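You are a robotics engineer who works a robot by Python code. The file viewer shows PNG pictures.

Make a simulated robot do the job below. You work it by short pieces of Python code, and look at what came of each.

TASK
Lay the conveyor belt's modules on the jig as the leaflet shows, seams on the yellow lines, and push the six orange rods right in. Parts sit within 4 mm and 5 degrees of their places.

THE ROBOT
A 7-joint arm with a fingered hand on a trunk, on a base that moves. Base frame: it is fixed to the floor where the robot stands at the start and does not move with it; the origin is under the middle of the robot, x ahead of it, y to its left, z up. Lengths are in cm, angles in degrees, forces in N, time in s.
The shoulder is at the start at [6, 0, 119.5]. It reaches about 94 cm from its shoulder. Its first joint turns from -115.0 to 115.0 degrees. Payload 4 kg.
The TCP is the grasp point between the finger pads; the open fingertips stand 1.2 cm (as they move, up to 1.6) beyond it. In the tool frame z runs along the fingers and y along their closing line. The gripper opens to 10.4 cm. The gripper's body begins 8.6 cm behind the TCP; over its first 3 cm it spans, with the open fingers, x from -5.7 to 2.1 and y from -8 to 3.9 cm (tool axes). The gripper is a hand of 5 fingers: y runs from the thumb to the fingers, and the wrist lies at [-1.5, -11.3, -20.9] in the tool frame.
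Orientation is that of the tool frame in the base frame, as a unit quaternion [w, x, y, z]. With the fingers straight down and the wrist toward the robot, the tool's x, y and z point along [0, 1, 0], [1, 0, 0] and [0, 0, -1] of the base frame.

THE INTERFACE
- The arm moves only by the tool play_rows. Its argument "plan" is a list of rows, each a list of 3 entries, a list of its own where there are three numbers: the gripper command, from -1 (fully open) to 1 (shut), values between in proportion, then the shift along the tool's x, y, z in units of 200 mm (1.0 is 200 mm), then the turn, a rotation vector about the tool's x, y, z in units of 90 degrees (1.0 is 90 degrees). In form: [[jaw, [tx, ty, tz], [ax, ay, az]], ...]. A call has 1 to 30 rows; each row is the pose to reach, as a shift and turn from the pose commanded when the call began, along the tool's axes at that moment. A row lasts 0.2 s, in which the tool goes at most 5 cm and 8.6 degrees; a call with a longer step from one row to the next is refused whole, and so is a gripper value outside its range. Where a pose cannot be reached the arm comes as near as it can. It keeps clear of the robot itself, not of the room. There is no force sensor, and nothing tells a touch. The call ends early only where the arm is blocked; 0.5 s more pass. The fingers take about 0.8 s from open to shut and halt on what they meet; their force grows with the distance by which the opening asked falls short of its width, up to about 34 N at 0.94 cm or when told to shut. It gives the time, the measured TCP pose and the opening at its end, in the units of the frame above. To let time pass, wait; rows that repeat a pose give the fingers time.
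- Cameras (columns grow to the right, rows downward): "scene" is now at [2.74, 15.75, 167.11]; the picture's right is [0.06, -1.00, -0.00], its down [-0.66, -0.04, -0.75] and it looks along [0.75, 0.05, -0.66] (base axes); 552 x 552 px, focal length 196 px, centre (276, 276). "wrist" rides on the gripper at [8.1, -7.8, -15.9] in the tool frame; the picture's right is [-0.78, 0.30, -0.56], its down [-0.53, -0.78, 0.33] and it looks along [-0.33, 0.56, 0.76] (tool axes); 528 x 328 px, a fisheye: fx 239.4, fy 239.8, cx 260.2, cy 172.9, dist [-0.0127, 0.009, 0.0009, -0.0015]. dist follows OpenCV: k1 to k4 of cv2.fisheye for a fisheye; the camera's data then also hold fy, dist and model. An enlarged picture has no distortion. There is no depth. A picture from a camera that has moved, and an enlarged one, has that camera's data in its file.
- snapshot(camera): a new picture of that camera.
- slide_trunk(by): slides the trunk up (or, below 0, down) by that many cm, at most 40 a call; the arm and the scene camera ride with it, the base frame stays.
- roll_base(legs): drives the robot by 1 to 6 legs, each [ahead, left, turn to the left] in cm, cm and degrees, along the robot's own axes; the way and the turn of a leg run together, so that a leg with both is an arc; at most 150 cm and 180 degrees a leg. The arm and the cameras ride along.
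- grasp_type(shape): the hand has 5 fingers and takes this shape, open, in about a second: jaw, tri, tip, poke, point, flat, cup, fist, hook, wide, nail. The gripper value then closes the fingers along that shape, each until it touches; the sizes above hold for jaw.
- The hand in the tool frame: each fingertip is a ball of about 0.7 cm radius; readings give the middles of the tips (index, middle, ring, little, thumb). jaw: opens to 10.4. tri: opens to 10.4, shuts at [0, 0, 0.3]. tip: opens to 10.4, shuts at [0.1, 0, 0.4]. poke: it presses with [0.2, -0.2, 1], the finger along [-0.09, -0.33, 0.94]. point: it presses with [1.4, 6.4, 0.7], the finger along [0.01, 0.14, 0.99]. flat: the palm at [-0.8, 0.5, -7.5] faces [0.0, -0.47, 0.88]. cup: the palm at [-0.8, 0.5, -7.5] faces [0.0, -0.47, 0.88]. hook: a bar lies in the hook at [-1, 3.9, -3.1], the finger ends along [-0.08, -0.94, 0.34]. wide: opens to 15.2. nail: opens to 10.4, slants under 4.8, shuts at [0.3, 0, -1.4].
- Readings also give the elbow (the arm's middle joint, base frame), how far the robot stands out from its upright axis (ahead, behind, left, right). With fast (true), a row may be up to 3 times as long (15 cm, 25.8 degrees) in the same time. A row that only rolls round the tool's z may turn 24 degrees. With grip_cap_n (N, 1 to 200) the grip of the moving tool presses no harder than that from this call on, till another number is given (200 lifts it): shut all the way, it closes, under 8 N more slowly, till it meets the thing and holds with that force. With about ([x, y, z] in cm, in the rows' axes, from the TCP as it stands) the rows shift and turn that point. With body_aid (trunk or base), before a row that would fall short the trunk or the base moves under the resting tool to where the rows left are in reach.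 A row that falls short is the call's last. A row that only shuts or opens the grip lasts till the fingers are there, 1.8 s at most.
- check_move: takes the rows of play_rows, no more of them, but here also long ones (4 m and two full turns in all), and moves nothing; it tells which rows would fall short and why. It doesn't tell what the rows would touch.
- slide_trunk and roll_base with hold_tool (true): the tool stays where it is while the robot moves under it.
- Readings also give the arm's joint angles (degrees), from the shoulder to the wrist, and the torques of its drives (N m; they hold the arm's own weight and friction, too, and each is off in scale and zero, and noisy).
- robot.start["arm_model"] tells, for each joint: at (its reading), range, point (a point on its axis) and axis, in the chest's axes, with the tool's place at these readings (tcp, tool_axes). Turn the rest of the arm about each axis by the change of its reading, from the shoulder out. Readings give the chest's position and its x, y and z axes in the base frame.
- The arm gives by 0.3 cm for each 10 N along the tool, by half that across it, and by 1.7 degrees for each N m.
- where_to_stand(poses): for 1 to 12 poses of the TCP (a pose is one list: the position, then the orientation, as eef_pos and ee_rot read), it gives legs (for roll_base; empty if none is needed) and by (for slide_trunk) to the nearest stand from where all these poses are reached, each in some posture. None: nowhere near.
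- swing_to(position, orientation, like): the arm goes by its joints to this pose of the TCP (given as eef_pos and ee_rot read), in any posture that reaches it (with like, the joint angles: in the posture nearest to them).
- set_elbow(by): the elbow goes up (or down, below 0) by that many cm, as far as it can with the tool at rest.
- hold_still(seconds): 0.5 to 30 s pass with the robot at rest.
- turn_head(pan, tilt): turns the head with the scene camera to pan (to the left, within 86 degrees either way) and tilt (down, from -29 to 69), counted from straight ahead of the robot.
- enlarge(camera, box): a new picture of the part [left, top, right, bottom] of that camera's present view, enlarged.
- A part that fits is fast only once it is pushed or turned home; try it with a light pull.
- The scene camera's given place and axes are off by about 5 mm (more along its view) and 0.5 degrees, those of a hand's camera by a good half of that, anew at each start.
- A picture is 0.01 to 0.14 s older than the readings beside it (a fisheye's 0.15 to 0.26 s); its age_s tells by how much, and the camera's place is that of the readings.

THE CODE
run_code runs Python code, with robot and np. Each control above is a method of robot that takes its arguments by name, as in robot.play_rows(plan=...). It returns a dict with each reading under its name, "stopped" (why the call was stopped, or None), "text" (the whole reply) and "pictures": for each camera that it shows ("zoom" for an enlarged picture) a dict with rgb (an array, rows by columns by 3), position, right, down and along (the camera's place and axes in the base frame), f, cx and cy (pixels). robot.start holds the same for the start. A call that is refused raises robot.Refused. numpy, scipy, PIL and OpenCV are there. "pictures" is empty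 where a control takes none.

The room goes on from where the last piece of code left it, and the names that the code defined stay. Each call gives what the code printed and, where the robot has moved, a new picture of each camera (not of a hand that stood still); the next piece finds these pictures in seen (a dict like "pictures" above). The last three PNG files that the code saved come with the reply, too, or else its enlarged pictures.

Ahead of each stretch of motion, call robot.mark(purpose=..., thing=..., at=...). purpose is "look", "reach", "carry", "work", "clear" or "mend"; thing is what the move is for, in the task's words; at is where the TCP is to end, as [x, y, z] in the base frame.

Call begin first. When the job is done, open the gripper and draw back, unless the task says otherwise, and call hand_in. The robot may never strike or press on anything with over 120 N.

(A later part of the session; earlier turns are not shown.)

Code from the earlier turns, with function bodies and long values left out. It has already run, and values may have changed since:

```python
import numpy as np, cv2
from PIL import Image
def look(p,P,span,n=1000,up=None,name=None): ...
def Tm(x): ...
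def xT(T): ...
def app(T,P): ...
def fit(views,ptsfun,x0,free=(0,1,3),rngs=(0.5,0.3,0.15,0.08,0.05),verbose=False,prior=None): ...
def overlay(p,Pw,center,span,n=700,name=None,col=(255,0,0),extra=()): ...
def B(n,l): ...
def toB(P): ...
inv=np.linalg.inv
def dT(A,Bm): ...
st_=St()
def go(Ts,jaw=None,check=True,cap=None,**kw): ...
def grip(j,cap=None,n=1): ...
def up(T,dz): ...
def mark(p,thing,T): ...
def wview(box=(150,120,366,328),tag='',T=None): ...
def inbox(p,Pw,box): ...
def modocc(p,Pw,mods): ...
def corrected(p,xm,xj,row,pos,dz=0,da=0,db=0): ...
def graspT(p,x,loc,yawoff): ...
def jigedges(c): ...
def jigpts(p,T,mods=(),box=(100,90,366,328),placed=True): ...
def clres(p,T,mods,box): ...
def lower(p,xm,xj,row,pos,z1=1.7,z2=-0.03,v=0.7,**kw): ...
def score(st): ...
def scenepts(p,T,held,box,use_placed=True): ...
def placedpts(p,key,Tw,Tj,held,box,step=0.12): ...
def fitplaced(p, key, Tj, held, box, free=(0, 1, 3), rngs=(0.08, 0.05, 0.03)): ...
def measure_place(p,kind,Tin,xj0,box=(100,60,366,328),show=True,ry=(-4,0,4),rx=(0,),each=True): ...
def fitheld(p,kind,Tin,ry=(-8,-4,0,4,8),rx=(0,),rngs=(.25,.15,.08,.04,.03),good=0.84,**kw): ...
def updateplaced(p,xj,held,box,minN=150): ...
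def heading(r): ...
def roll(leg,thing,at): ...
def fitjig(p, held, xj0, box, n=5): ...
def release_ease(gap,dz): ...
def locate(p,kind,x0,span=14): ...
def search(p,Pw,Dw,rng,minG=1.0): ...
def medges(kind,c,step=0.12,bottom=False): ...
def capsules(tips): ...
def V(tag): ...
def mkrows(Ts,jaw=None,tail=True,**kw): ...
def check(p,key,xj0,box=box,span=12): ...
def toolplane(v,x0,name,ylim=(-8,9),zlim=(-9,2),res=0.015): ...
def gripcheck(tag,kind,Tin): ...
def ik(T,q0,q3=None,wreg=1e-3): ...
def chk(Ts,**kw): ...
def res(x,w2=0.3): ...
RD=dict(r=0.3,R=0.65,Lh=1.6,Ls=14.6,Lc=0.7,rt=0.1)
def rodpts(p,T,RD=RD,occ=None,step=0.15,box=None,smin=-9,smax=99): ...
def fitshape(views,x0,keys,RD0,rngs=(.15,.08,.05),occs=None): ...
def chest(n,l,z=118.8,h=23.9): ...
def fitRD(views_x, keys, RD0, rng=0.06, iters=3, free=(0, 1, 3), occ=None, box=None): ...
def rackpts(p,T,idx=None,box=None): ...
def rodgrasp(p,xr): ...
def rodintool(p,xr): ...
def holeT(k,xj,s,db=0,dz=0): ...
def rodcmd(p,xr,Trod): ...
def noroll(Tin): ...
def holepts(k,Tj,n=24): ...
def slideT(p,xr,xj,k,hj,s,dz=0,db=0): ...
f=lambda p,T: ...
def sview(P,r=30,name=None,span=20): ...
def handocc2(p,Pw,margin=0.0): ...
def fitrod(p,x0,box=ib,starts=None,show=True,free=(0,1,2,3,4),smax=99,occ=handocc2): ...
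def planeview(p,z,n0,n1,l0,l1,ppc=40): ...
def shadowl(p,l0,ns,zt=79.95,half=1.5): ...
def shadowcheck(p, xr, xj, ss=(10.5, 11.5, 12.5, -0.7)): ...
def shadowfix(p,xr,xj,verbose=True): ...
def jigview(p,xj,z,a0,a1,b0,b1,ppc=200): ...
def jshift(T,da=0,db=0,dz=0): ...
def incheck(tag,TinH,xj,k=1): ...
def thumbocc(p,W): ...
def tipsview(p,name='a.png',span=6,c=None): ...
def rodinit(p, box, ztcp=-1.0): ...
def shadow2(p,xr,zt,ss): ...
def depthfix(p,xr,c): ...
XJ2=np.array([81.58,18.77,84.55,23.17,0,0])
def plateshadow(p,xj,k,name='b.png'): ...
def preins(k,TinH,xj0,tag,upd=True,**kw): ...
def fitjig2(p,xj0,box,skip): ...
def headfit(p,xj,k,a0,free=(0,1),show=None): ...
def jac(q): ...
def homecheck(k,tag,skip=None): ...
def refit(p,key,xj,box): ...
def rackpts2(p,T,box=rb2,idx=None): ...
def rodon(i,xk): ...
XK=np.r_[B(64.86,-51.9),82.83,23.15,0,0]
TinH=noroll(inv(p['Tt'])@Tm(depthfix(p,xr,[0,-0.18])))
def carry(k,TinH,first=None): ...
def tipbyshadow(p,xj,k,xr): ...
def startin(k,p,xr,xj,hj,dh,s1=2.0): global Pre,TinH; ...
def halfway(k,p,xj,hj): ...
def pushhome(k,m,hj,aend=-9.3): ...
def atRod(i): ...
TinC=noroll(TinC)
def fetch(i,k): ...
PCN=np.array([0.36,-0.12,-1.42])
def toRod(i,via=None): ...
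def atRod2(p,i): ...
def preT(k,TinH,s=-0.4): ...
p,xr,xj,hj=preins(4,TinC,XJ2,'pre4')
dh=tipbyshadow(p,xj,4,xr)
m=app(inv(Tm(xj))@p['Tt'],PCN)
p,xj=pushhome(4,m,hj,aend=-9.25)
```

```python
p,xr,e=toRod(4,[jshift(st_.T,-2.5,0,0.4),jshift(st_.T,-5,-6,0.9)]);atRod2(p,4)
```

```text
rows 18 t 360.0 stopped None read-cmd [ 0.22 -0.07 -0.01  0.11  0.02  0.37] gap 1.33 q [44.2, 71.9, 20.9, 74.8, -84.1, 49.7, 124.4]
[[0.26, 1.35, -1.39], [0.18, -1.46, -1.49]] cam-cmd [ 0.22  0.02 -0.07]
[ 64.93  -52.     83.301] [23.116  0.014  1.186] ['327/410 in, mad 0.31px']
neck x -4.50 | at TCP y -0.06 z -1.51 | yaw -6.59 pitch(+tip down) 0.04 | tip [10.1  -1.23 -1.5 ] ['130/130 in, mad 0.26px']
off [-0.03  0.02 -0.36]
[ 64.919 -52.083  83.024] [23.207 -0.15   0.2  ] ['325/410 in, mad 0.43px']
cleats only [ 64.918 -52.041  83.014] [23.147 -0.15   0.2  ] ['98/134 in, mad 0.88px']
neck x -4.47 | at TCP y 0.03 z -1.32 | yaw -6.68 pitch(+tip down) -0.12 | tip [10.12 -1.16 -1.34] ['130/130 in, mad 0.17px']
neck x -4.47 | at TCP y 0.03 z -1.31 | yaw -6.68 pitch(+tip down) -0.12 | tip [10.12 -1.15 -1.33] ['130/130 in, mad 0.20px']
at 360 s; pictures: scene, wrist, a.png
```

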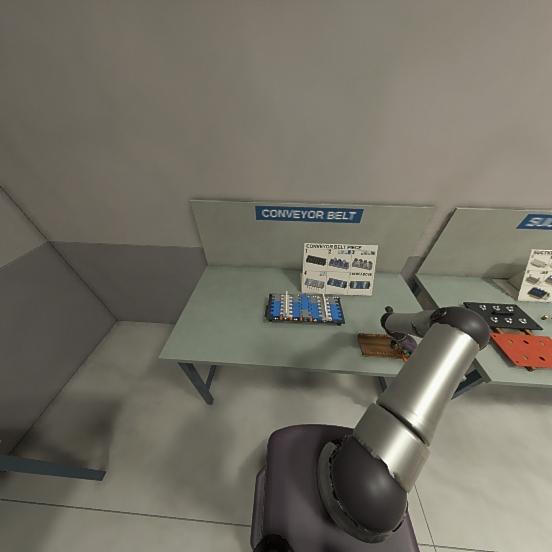

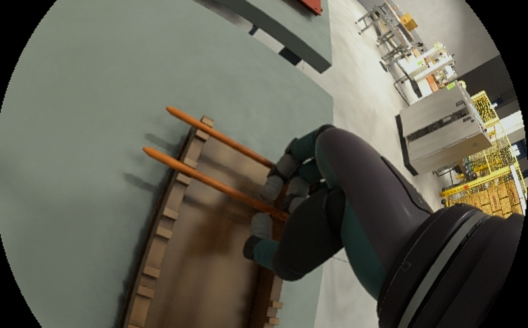

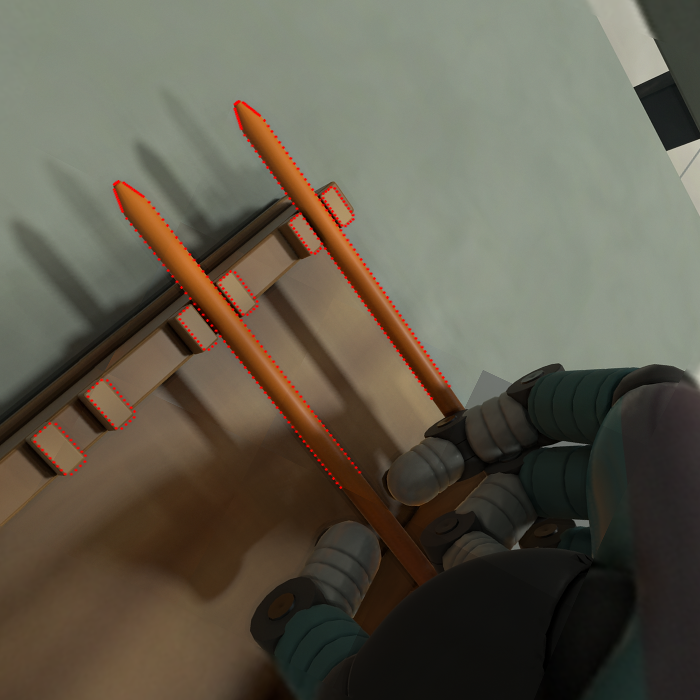

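```python
rb3=(100,90,300,328)
p=wview(rb3,'at rod5b');atRod2(p,4)
x0=XK.copy();x0[4:]=[-0.15,0.2]
x1,st=fit([p],lambda p,T:rackpts2(p,T,rb3),x0,free=(0,1,2,3),rngs=(.3,.15,.08,.05))
x1,st=fit([p],lambda p,T:rackpts2(p,T,rb3),x1,free=range(6),rngs=(.08,.05));print(toB(x1[:3]),x1[3:],st,rodintool(p,xT(rodon(4,x1))))
overlay(p,app(Tm(x1),rackpts2(p,Tm(x1),rb3)[0]),app(p['Tt'],np.array([5,-4,-1.])),22,1000,'a.png');
```

```text
[ 64.924 -52.033  83.097] [23.206 -0.15   0.2  ] ['280/465 in, mad 1.11px']
cleats only [ 64.919 -52.021  83.046] [23.195 -0.15   0.2  ] ['132/189 in, mad 0.88px']
neck x -4.48 | at TCP y -0.01 z -1.40 | yaw -6.67 pitch(+tip down) -0.12 | tip [10.11 -1.19 -1.42] ['130/130 in, mad 0.21px']
neck x -4.47 | at TCP y 0.01 z -1.35 | yaw -6.67 pitch(+tip down) -0.12 | tip [10.12 -1.17 -1.37] ['130/130 in, mad 0.20px']
[ 64.933 -52.028  83.209] [23.13  -0.033  0.866] ['359/463 in, mad 0.34px'] neck x -4.48 | at TCP y -0.04 z -1.45 | yaw -6.61 pitch(+tip down) -0.00 | tip [10.11 -1.21 -1.45]
at 360 s; pictures: a.png
```

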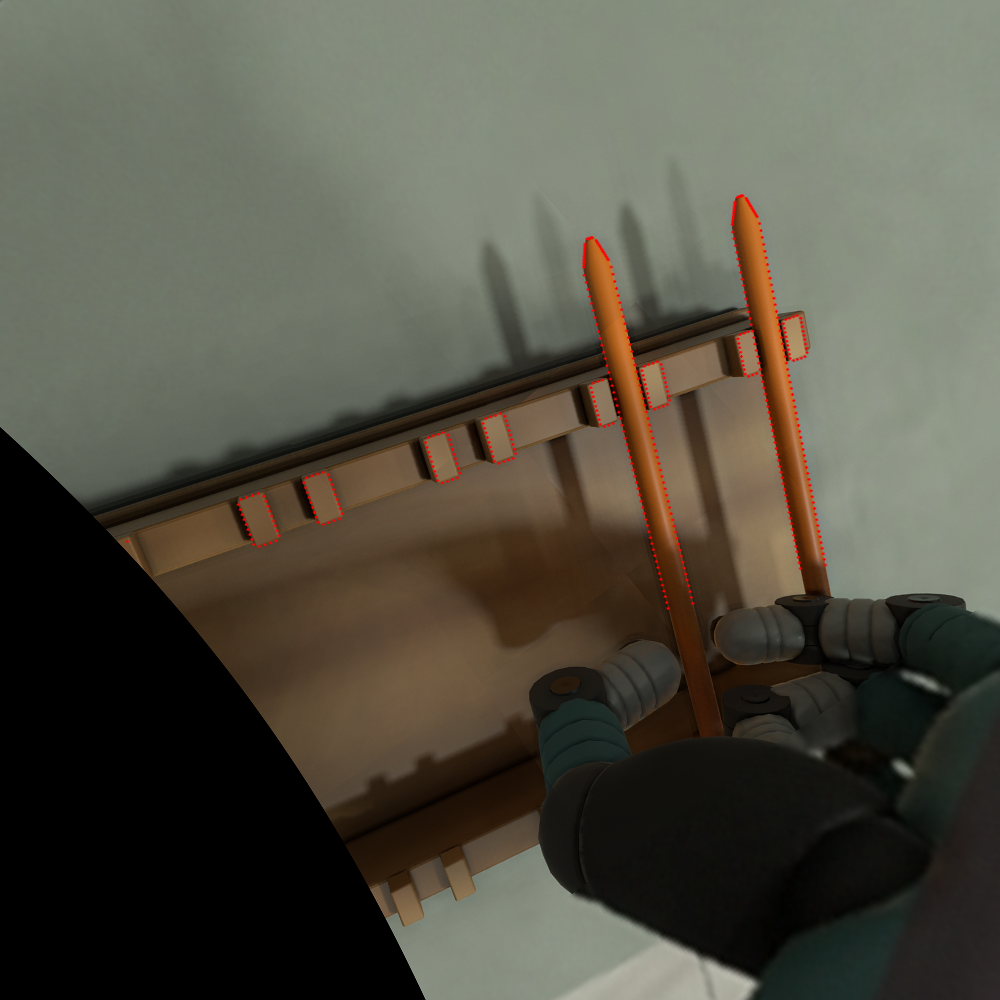

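```python
go(up(st_.T,0.19),v=0.3,tail=False)
fetch(4,5)
p,xr,xj,hj=preins(5,TinC,XJ2,'pre5');dh=tipbyshadow(p,xj,5,xr)
```

```text
rows 1 t 360.7 stopped None read-cmd [ 0.24  0.09 -0.17  0.21  0.15  0.37] gap 1.38 q [44.3, 71.7, 21.0, 74.9, -83.9, 49.7, 124.2]
rows 1 t 362.9 stopped None read-cmd [ 0.14 -0.   -0.16  0.44  0.18  0.26] gap 0.13 q [44.4, 71.7, 21.0, 74.9, -83.8, 49.7, 124.1]
tips [[0.38, 0.59, -1.42], [-0.85, -0.15, -5.61], [-2.49, -0.58, -6.37], [-3.71, -0.53, -6.84], [0.27, -0.94, -1.54]]
rows 18 t 367.2 stopped None read-cmd [-0.16 -0.13 -0.04  0.06 -0.2   0.46] gap 0.02 q [14.4, 67.1, 32.6, 90.1, -75.7, 70.9, 154.5]
[[0.38, 0.43, -1.42], [0.23, -1.11, -1.55]]
rod neck x -4.49 | at TCP y -0.24 z -1.02 | yaw -2.63 pitch(+tip down) 1.59 | tip [10.18 -0.71 -0.74] ['243/243 in, mad 0.07px']
jig [81.592 18.855 84.603 23.122 -0.123 -0.042] ['518/786 in, mad 0.77px']
   (6, 'Lb') [-0.04 -0.07  0.    0.13] ['144/224 in, mad 0.56px']
   (6, 'Sf') [ 0.01 -0.02  0.    0.02] ['233/337 in, mad 0.77px']
   (5, 'Lf') [-0.01 -0.07  0.   -0.11] ['323/410 in, mad 0.77px']
hole [-7.46 -7.58  0.8 ] tip-hole [-0.62 -0.41 -0.44] rod yaw,pitch [-2.66  2.07]
table shadow [[0.6, -0.93, 92.58], [1.2, -0.96, 58.61], [1.8, 0.38, 6.52], [9.5, 0.26, 72.3], [10.5, 0.26, 73.99], [11.5, 0.23, 73.25], [12.5, 0.21, 76.6]]
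camera in jig [-9.33 -0.6  15.57] view slope 0.467 light slope 0.476
no plate shadow 7
at 367 s; pictures: scene, wrist, a.png, b.png
```

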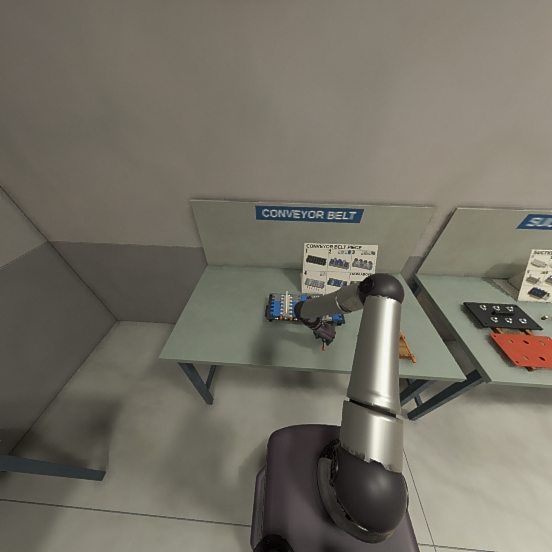

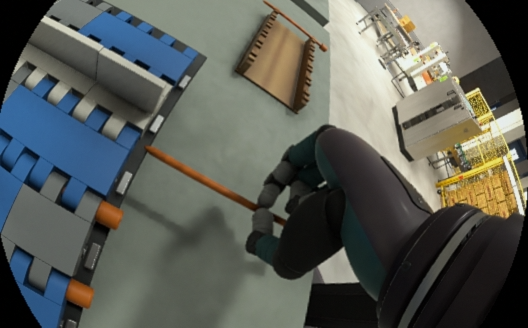

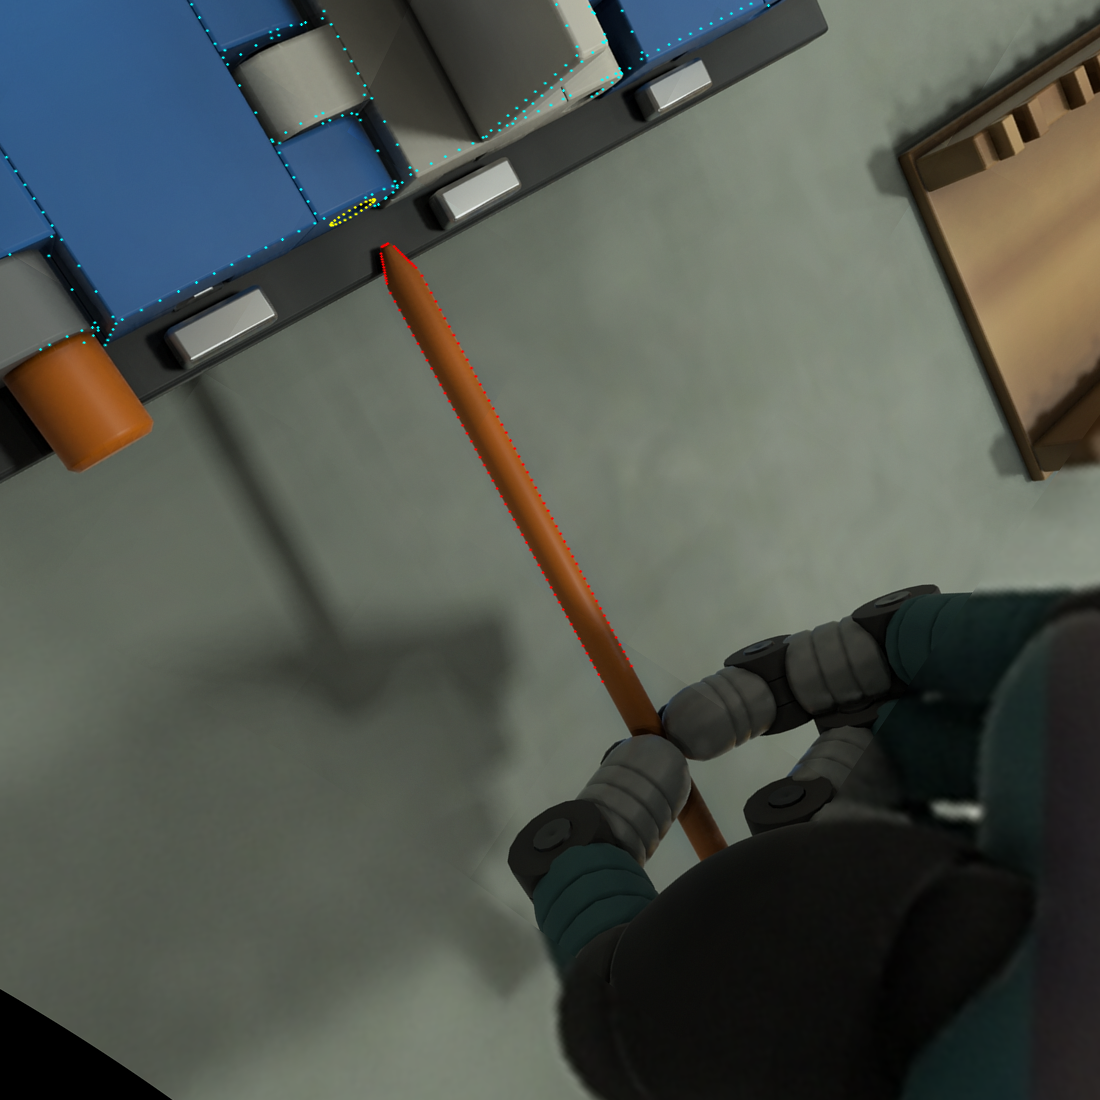

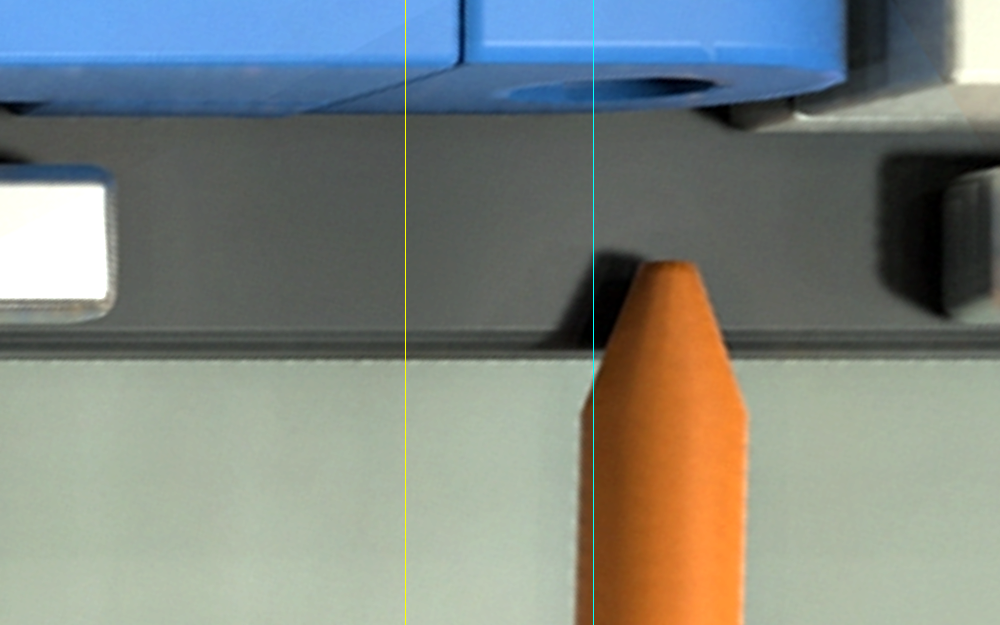

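```python
xs_=depthfix(p,xr,[0,-0.14]);TinH=noroll(inv(p['Tt'])@Tm(xs_))
Ta=slideT(p,xs_,xj,5,hj,-0.45);print(dT(st_.T,Ta))
go(Ta,v=0.4,w=1.2)
p,xr,xj,hj=preins(5,TinH,XJ2,'pre5b');dh=tipbyshadow(p,xj,5,xr)
```

```text
[ 0.125  0.059  0.214  0.764 -1.924  2.664]
rows 4 t 368.5 stopped None read-cmd [-0.11 -0.07 -0.1   0.24  0.13  0.25] gap 0.03 q [14.4, 65.9, 32.0, 92.4, -78.3, 68.4, 155.8]
[[0.35, 0.35, -1.4], [0.23, -1.11, -1.55]]
rod neck x -4.49 | at TCP y -0.28 z -0.97 | yaw -1.20 pitch(+tip down) 4.32 | tip [10.16 -0.49 -0.2 ] ['243/243 in, mad 0.07px']
jig [81.654 18.835 84.592 22.889  0.18   0.113] ['596/919 in, mad 0.85px']
   (6, 'Lb') [-0.1  -0.06  0.    0.17] ['193/266 in, mad 0.48px']
   (6, 'Sf') [-0.05 -0.02  0.    0.22] ['270/339 in, mad 0.52px']
   (5, 'Lf') [-0.   -0.06  0.   -0.01] ['358/454 in, mad 0.66px']
   (5, 'Sb') [-0.06  0.01  0.    0.19] ['36/44 in, mad 0.14px']
hole [-7.46 -7.58  0.8 ] tip-hole [-0.51 -0.16 -0.48] rod yaw,pitch [-1.39  2.68]
table shadow [[0.6, -0.97, 80.39], [1.2, -0.97, 36.28], [1.8, 0.26, 3.91], [9.5, 0.28, 68.86], [10.5, 0.26, 75.74], [11.5, 0.23, 74.29], [12.5, 0.23, 76.45]]
camera in jig [-10.11  -0.24  16.02] view slope 0.477 light slope 0.476
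no plate shadow 7
at 369 s; pictures: scene, wrist, a.png, b.png
```

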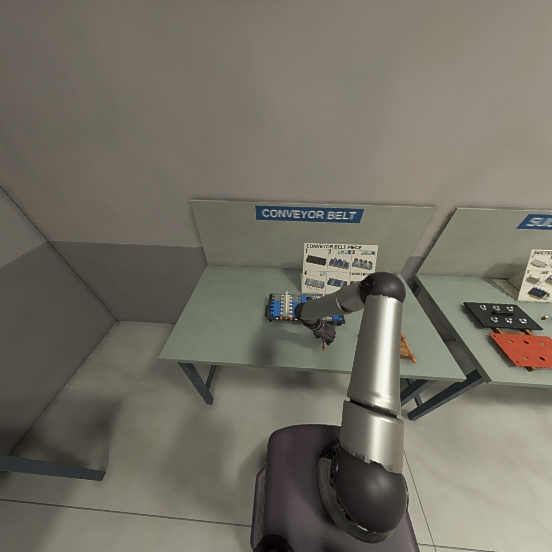

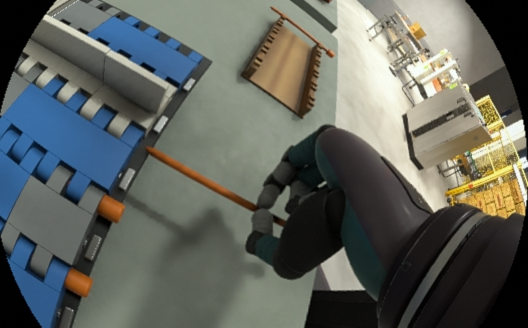

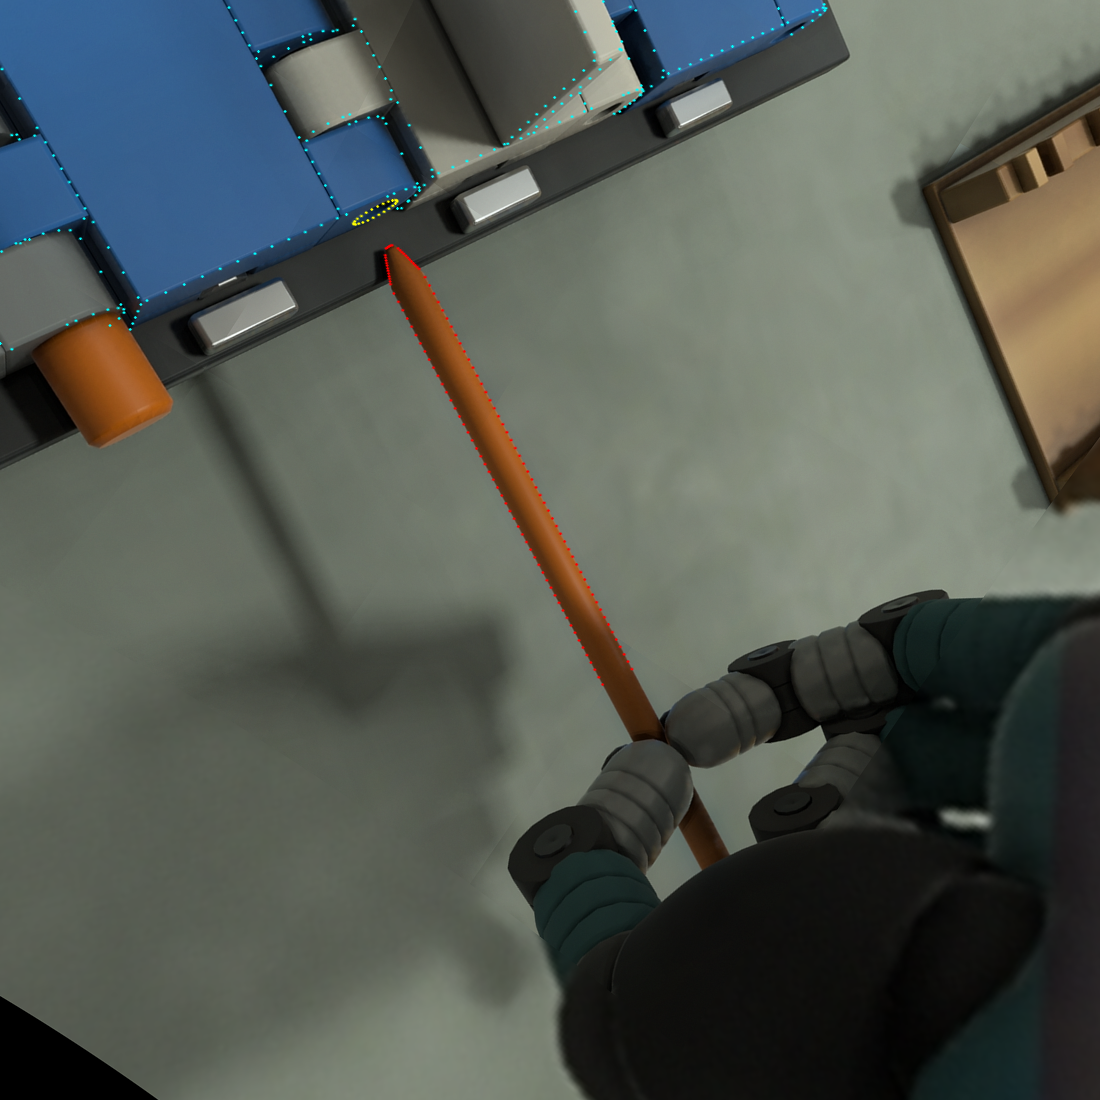

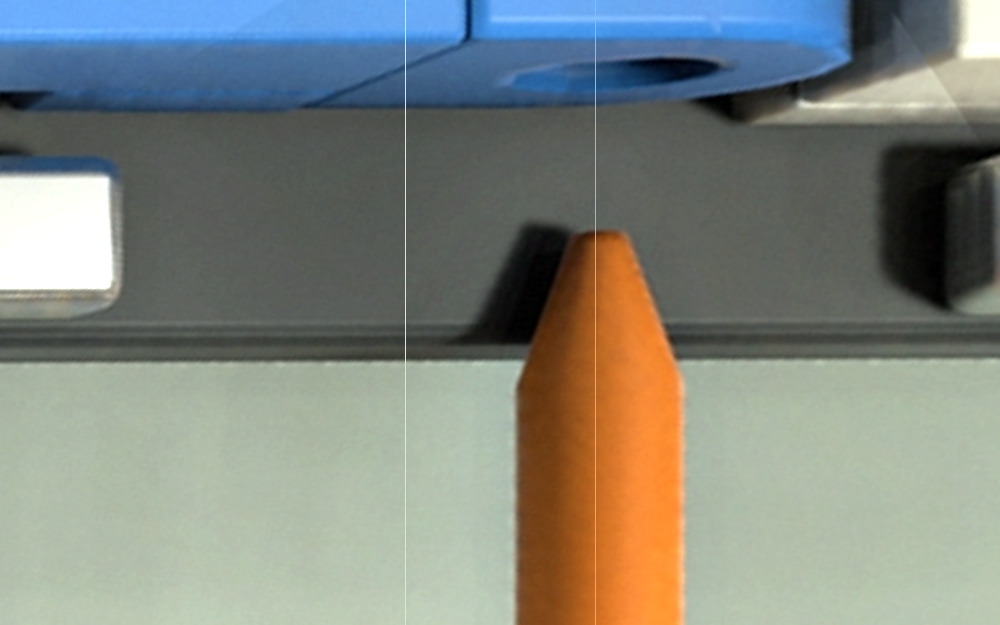

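```python
ims=[]
for t in('pre2','pre4','pre5','pre5b'):
    q_=V(t);v=look(q_,app(q_['Tt'],np.array([0.3,-0.2,-1.2])),4,550,up=q_['Tt'][:3,0]);ims.append(np.clip((v['rgb']/255.)**0.55*255*1.25,0,255).astype(np.uint8))
Image.fromarray(np.vstack([np.hstack(ims[:2]),np.hstack(ims[2:])])).save('a.png')
S7=sview(p['Tt'][:3,3]);overlay(S7,app(Tm(xr),rodpts(S7,Tm(xr),RD)[0])[::3],p['Tt'][:3,3],14,900,'b.png');print(st_.r['fingertips'])
```

```text
[[0.35, 0.35, -1.4], [-0.85, -0.15, -5.61], [-2.49, -0.58, -6.37], [-3.71, -0.53, -6.84], [0.23, -1.11, -1.55]]
at 369 s; pictures: a.png, b.png
```

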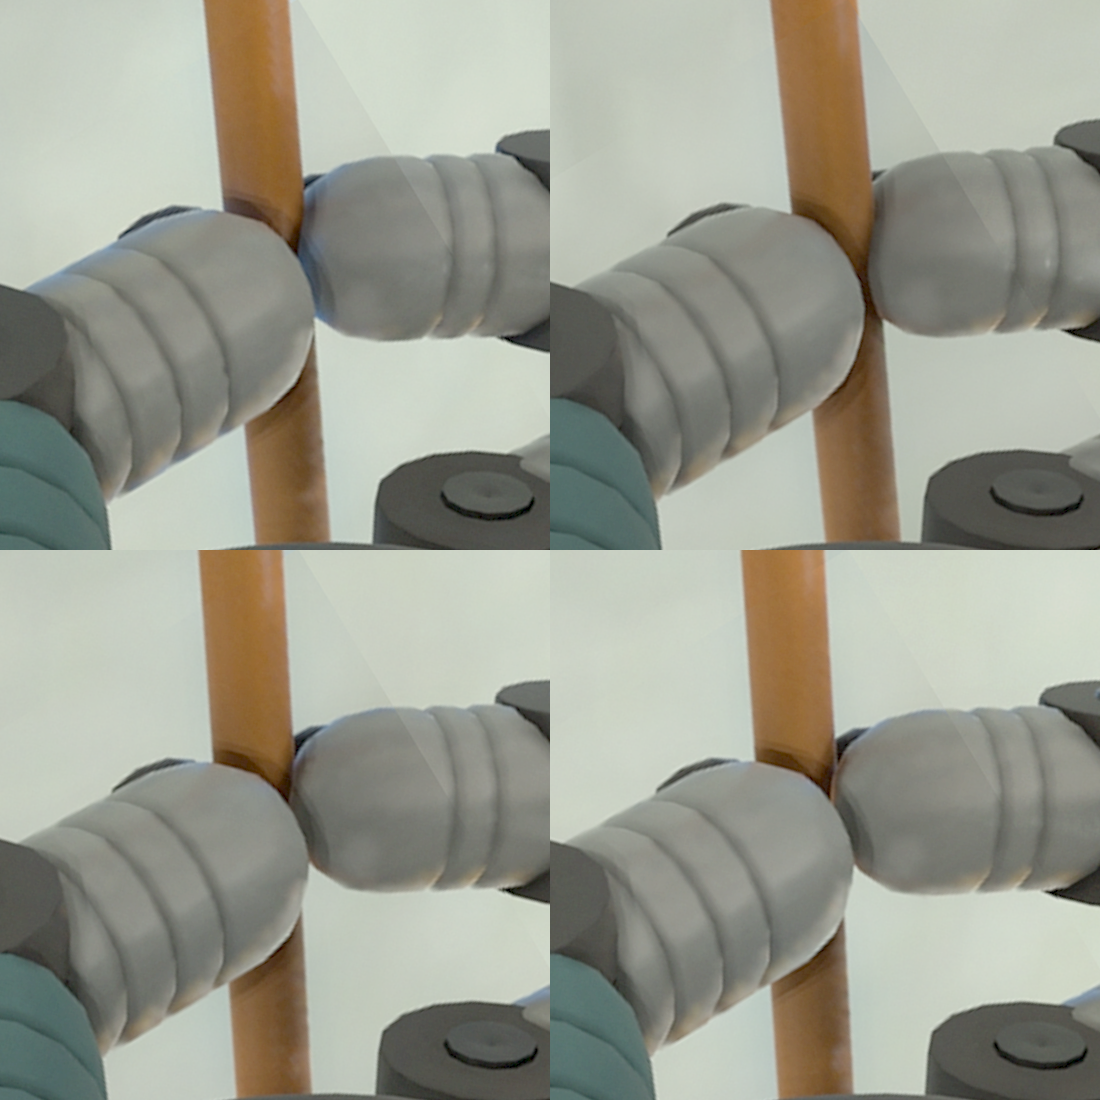

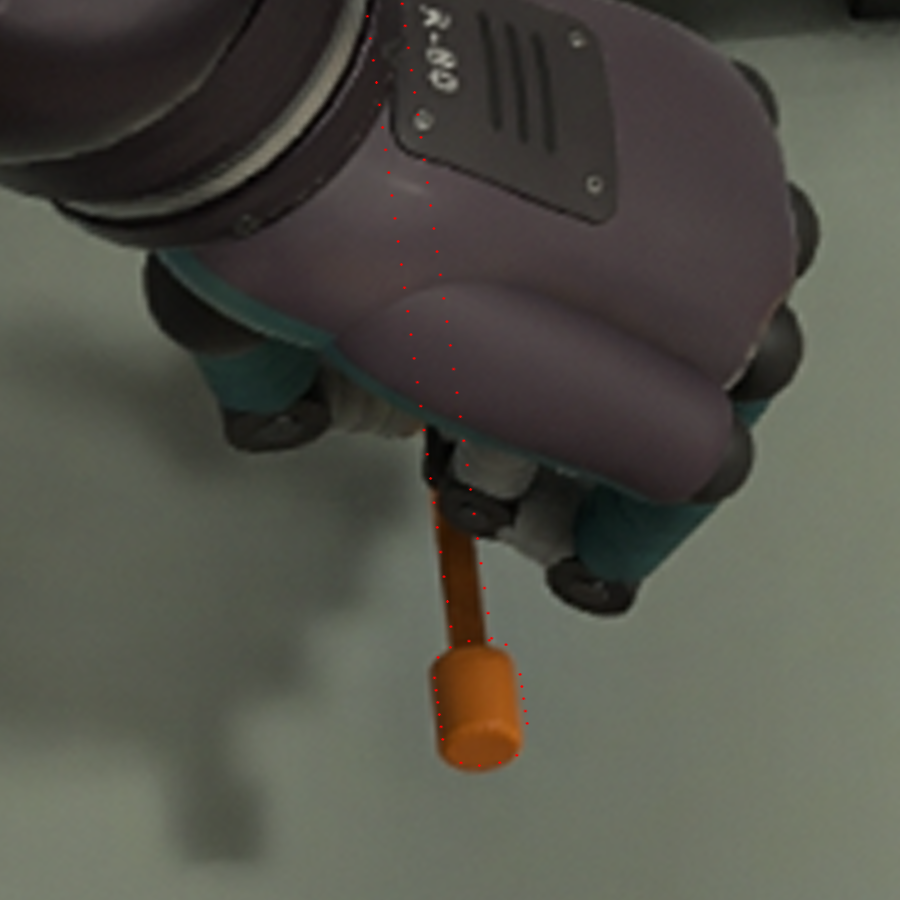

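```python
mark('mend','orange rod',st_.T)
grip(1,cap=9,n=3)
p,xr,xj,hj=preins(5,TinH,XJ2,'pre5c');dh=tipbyshadow(p,xj,5,xr)
```

```text
rows 3 t 369.3 stopped None read-cmd [-0.11 -0.09 -0.11  0.24  0.13  0.25] gap 0.03 q [14.5, 65.9, 32.0, 92.4, -78.3, 68.5, 155.8]
tips [[0.35, 0.35, -1.4], [-0.91, -0.19, -5.8], [-2.59, -0.38, -6.5], [-3.69, -0.65, -6.98], [0.14, -1.07, -1.52]]
[[0.35, 0.35, -1.4], [0.14, -1.07, -1.52]]
rod neck x -4.41 | at TCP y -0.22 z -0.93 | yaw -6.16 pitch(+tip down) 3.18 | tip [10.18 -1.32 -0.36] ['244/244 in, mad 0.09px']
jig [81.561 18.887 84.586 23.103  0.028  0.096] ['595/914 in, mad 0.80px']
   (6, 'Lb') [-0.12 -0.07  0.    0.06] ['213/273 in, mad 0.47px']
   (6, 'Sf') [-0.03 -0.01  0.   -0.5 ] ['196/342 in, mad 0.88px']
   (5, 'Lf') [-0.01 -0.07  0.   -0.13] ['378/450 in, mad 0.72px']
   (5, 'Sb') [-0.08 -0.01  0.   -0.02] ['37/44 in, mad 0.12px']
hole [-7.47 -7.55  0.8 ] tip-hole [-0.41  0.58 -0.29] rod yaw,pitch [3.35 1.68]
table shadow [[0.6, -0.87, 79.2], [1.2, -0.96, 44.82], [1.8, -0.36, 10.67], [9.5, 0.25, 65.2], [10.5, 0.25, 66.76], [11.5, 0.25, 65.27], [12.5, 0.22, 63.68]]
camera in jig [-10.01  -0.3   16.05] view slope 0.472 light slope 0.476
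plate shadow rows 50 sd 0.004 tip b -7.01 z 0.44 (fit z 0.51)
at 369 s; pictures: scene, wrist, a.png, b.png
```

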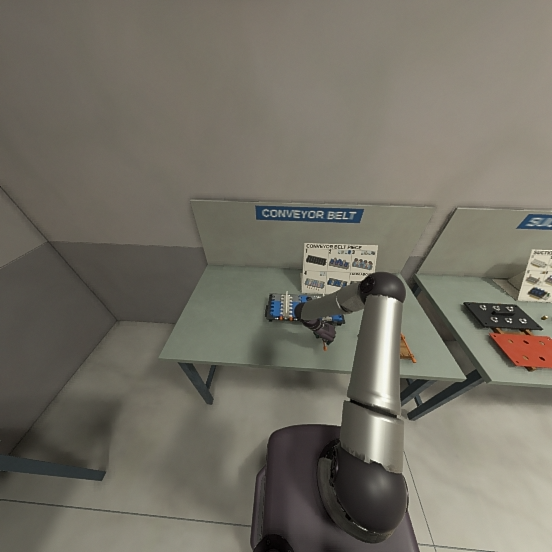

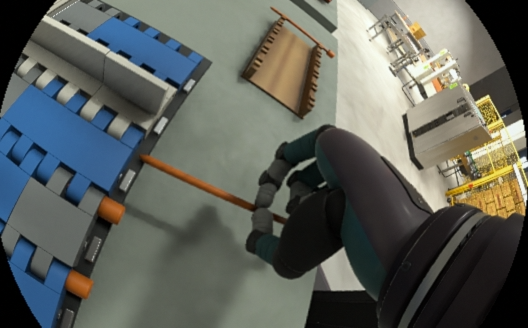

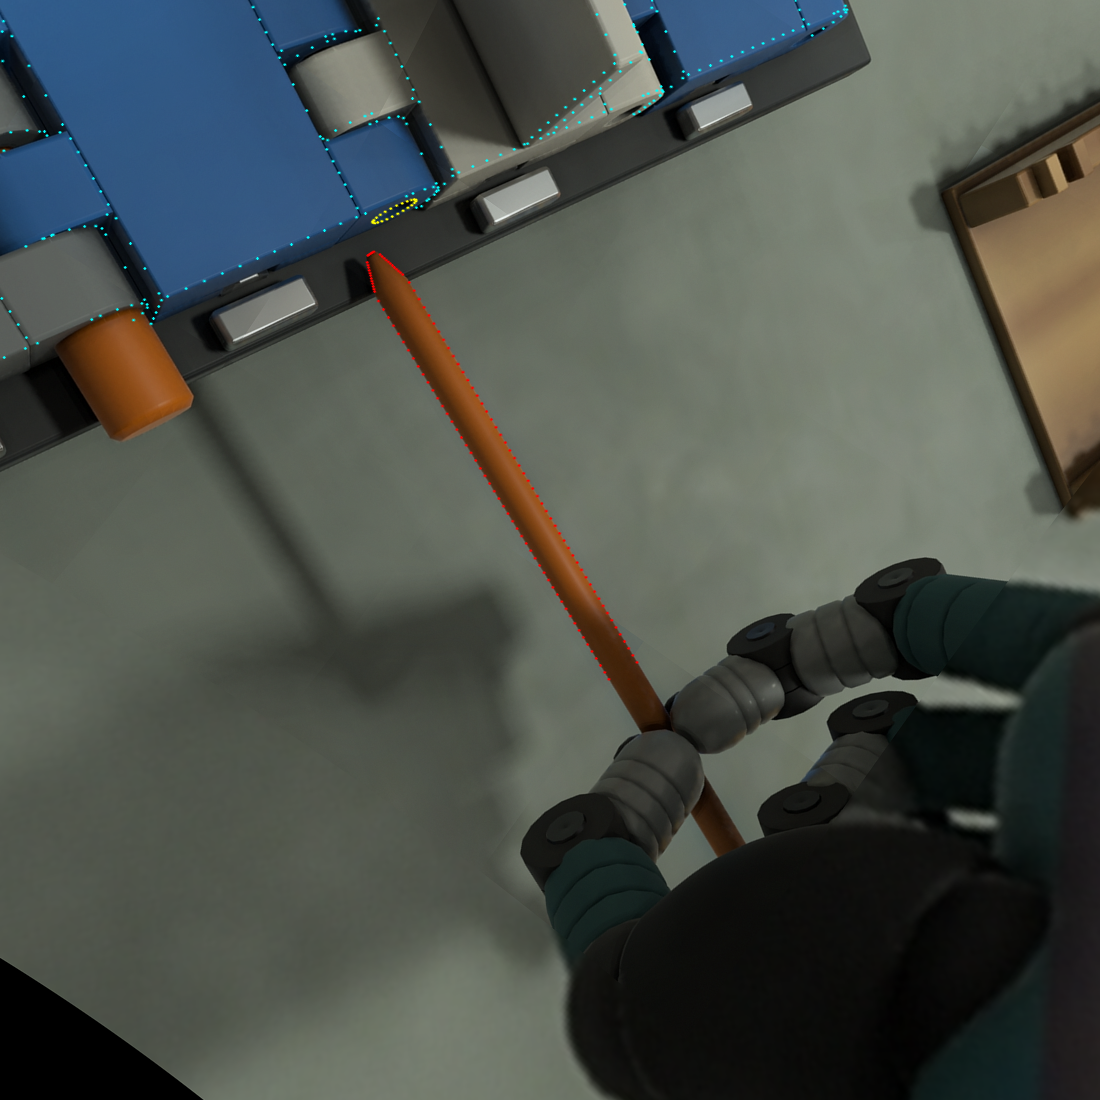

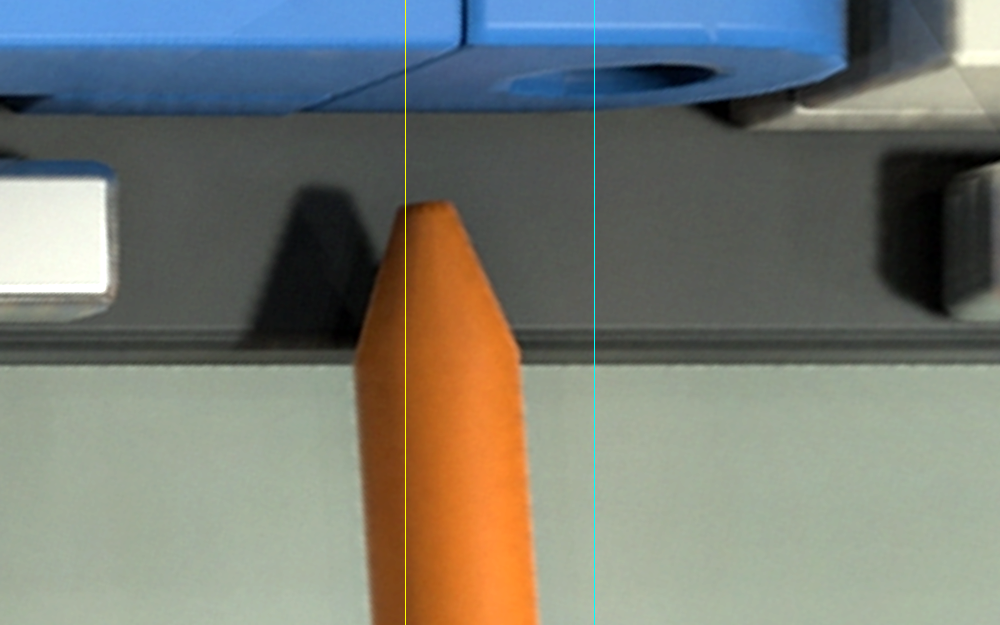

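```python
xs_=depthfix(p,xr,[0,dh]);TinH=noroll(inv(p['Tt'])@Tm(xs_));print(rodintool(p,xs_))
Ta=slideT(p,xs_,xj,5,hj,-0.42);print(dT(st_.T,Ta))
mark('carry','orange rod',Ta)
go(Ta,v=0.4,w=1.5)
p,xr,xj,hj=preins(5,TinH,XJ2,'pre5d');dh=tipbyshadow(p,xj,5,xr)
```

```text
neck x -4.40 | at TCP y -0.19 z -0.87 | yaw -6.16 pitch(+tip down) 3.18 | tip [10.19 -1.29 -0.3 ]
[-0.071  0.023  0.061  0.639 -1.562 -3.34 ]
rows 4 t 370.7 stopped None read-cmd [-0.02 -0.2  -0.07  0.16  0.05  0.33] gap 0.03 q [14.1, 65.8, 31.8, 92.5, -77.5, 68.5, 159.4]
[[0.62, 0.18, -1.42], [0.25, -0.88, -1.55]]
rod neck x -5.59 | at TCP y 0.74 z -2.56 | yaw -13.17 pitch(+tip down) 29.87 | tip [ 6.82 -0.85  1.46] ['166/182 in, mad 0.22px']
jig [81.626 18.817 84.583 23.017  0.129 -0.085] ['652/892 in, mad 0.79px']
   (6, 'Lb') [-0.11 -0.07  0.    0.09] ['189/252 in, mad 0.41px']
   (6, 'Sf') [-0.03 -0.01  0.   -0.57] ['210/349 in, mad 0.94px']
   (5, 'Lf') [-0.01 -0.07  0.   -0.08] ['362/436 in, mad 0.78px']
hole [-7.46 -7.56  0.8 ] tip-hole [-3.75 -0.06 -1.96] rod yaw,pitch [ 7.   26.56]
table shadow [[0.6, 0.48, 5.03], [1.2, 0.72, 8.49], [1.8, 0.63, 11.4], [9.5, 0.86, 12.58], [10.5, 1.05, 2.73], [11.5, -1.09, 1.2], [12.5, 0.64, 2.13]]
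camera in jig [-10.18  -0.72  16.34] view slope 0.436 light slope 0.476
no plate shadow 0
at 371 s; pictures: scene, wrist, a.png, b.png
```

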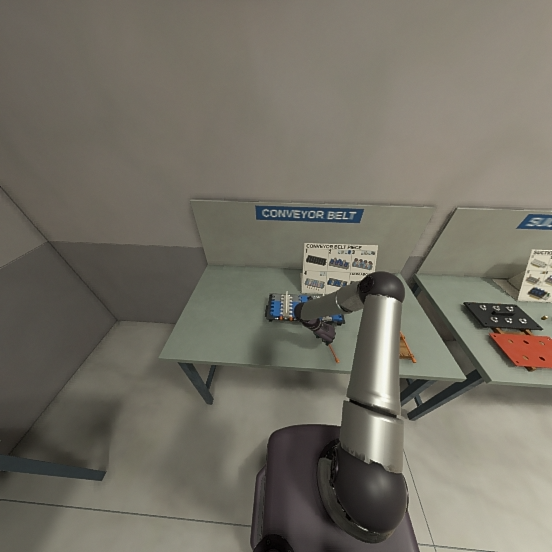

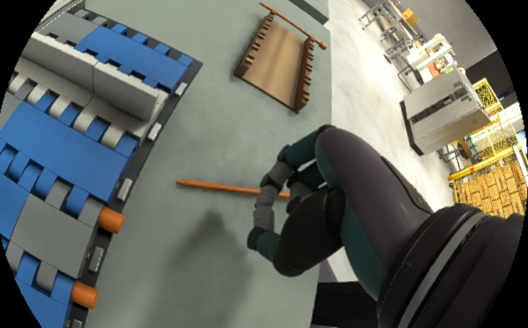

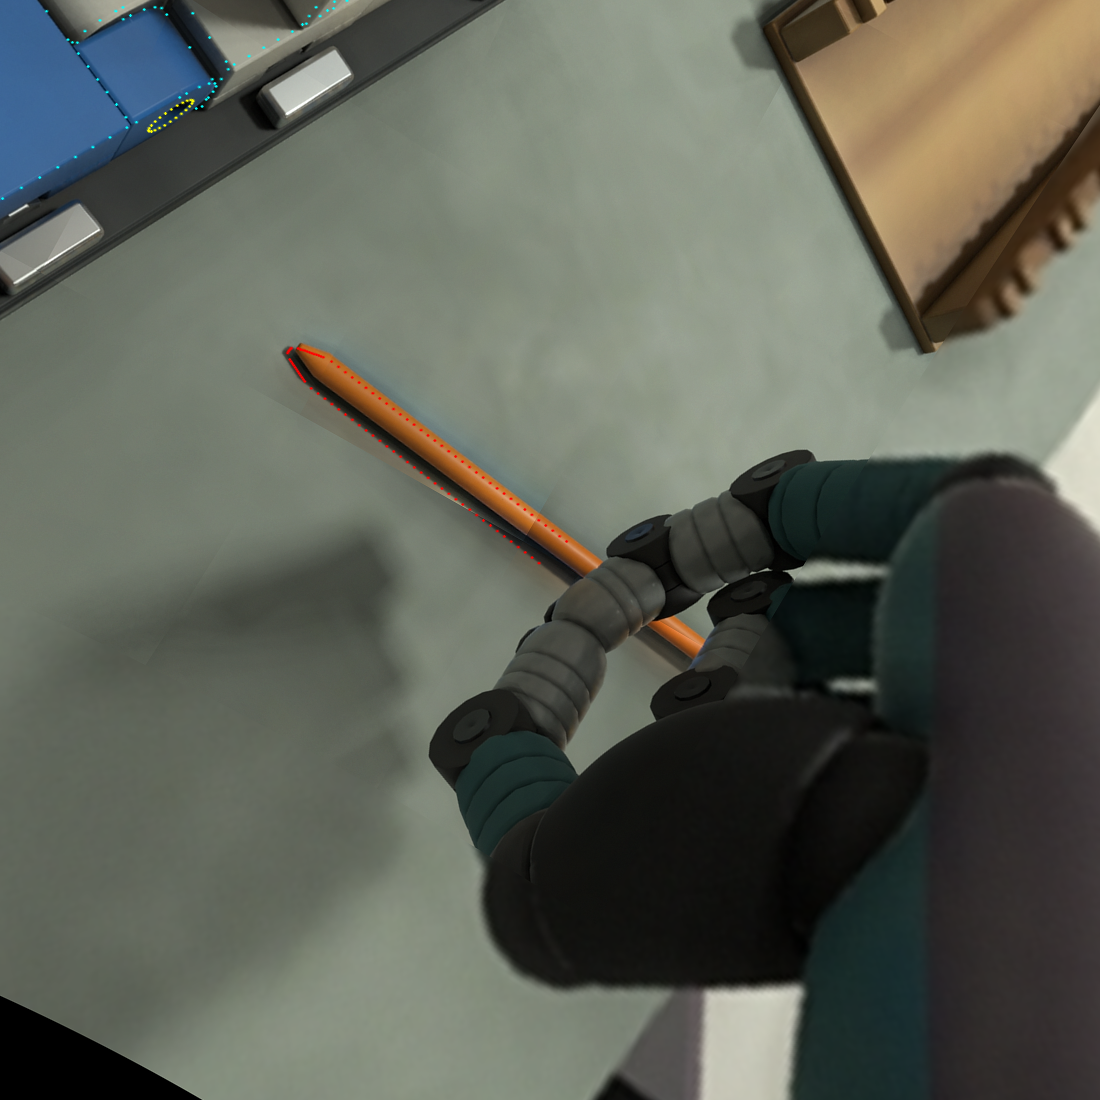

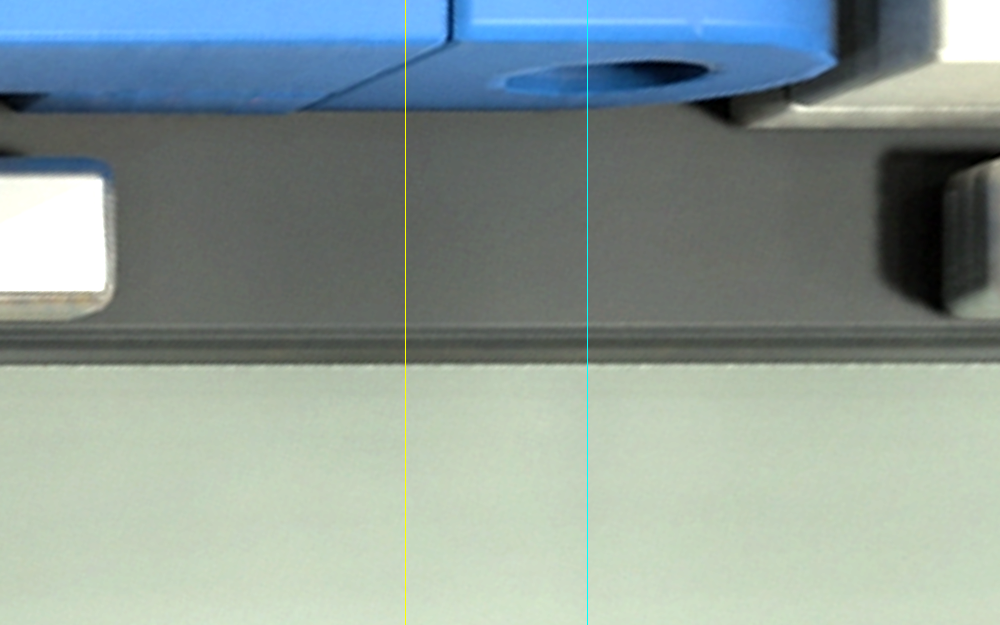

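```python
fbx=(130,120,330,260)
p=wview(fbx,'fallen5');va=look(p,app(p['Tt'],np.array([3,0,4.])),20,1000,name='a.png')
S7=sview(np.r_[B(63,-25),80.4],name='b.png',span=26);vb=look(S7,np.r_[B(63,-25),80.4],26,900)
print(robot.snapshot(camera='wrist')['text'],toB(p['Tt'][:3,3]))
```

```text
taken [ 64.181 -22.781  84.534]
at 371 s; pictures: a.png, b.png
```

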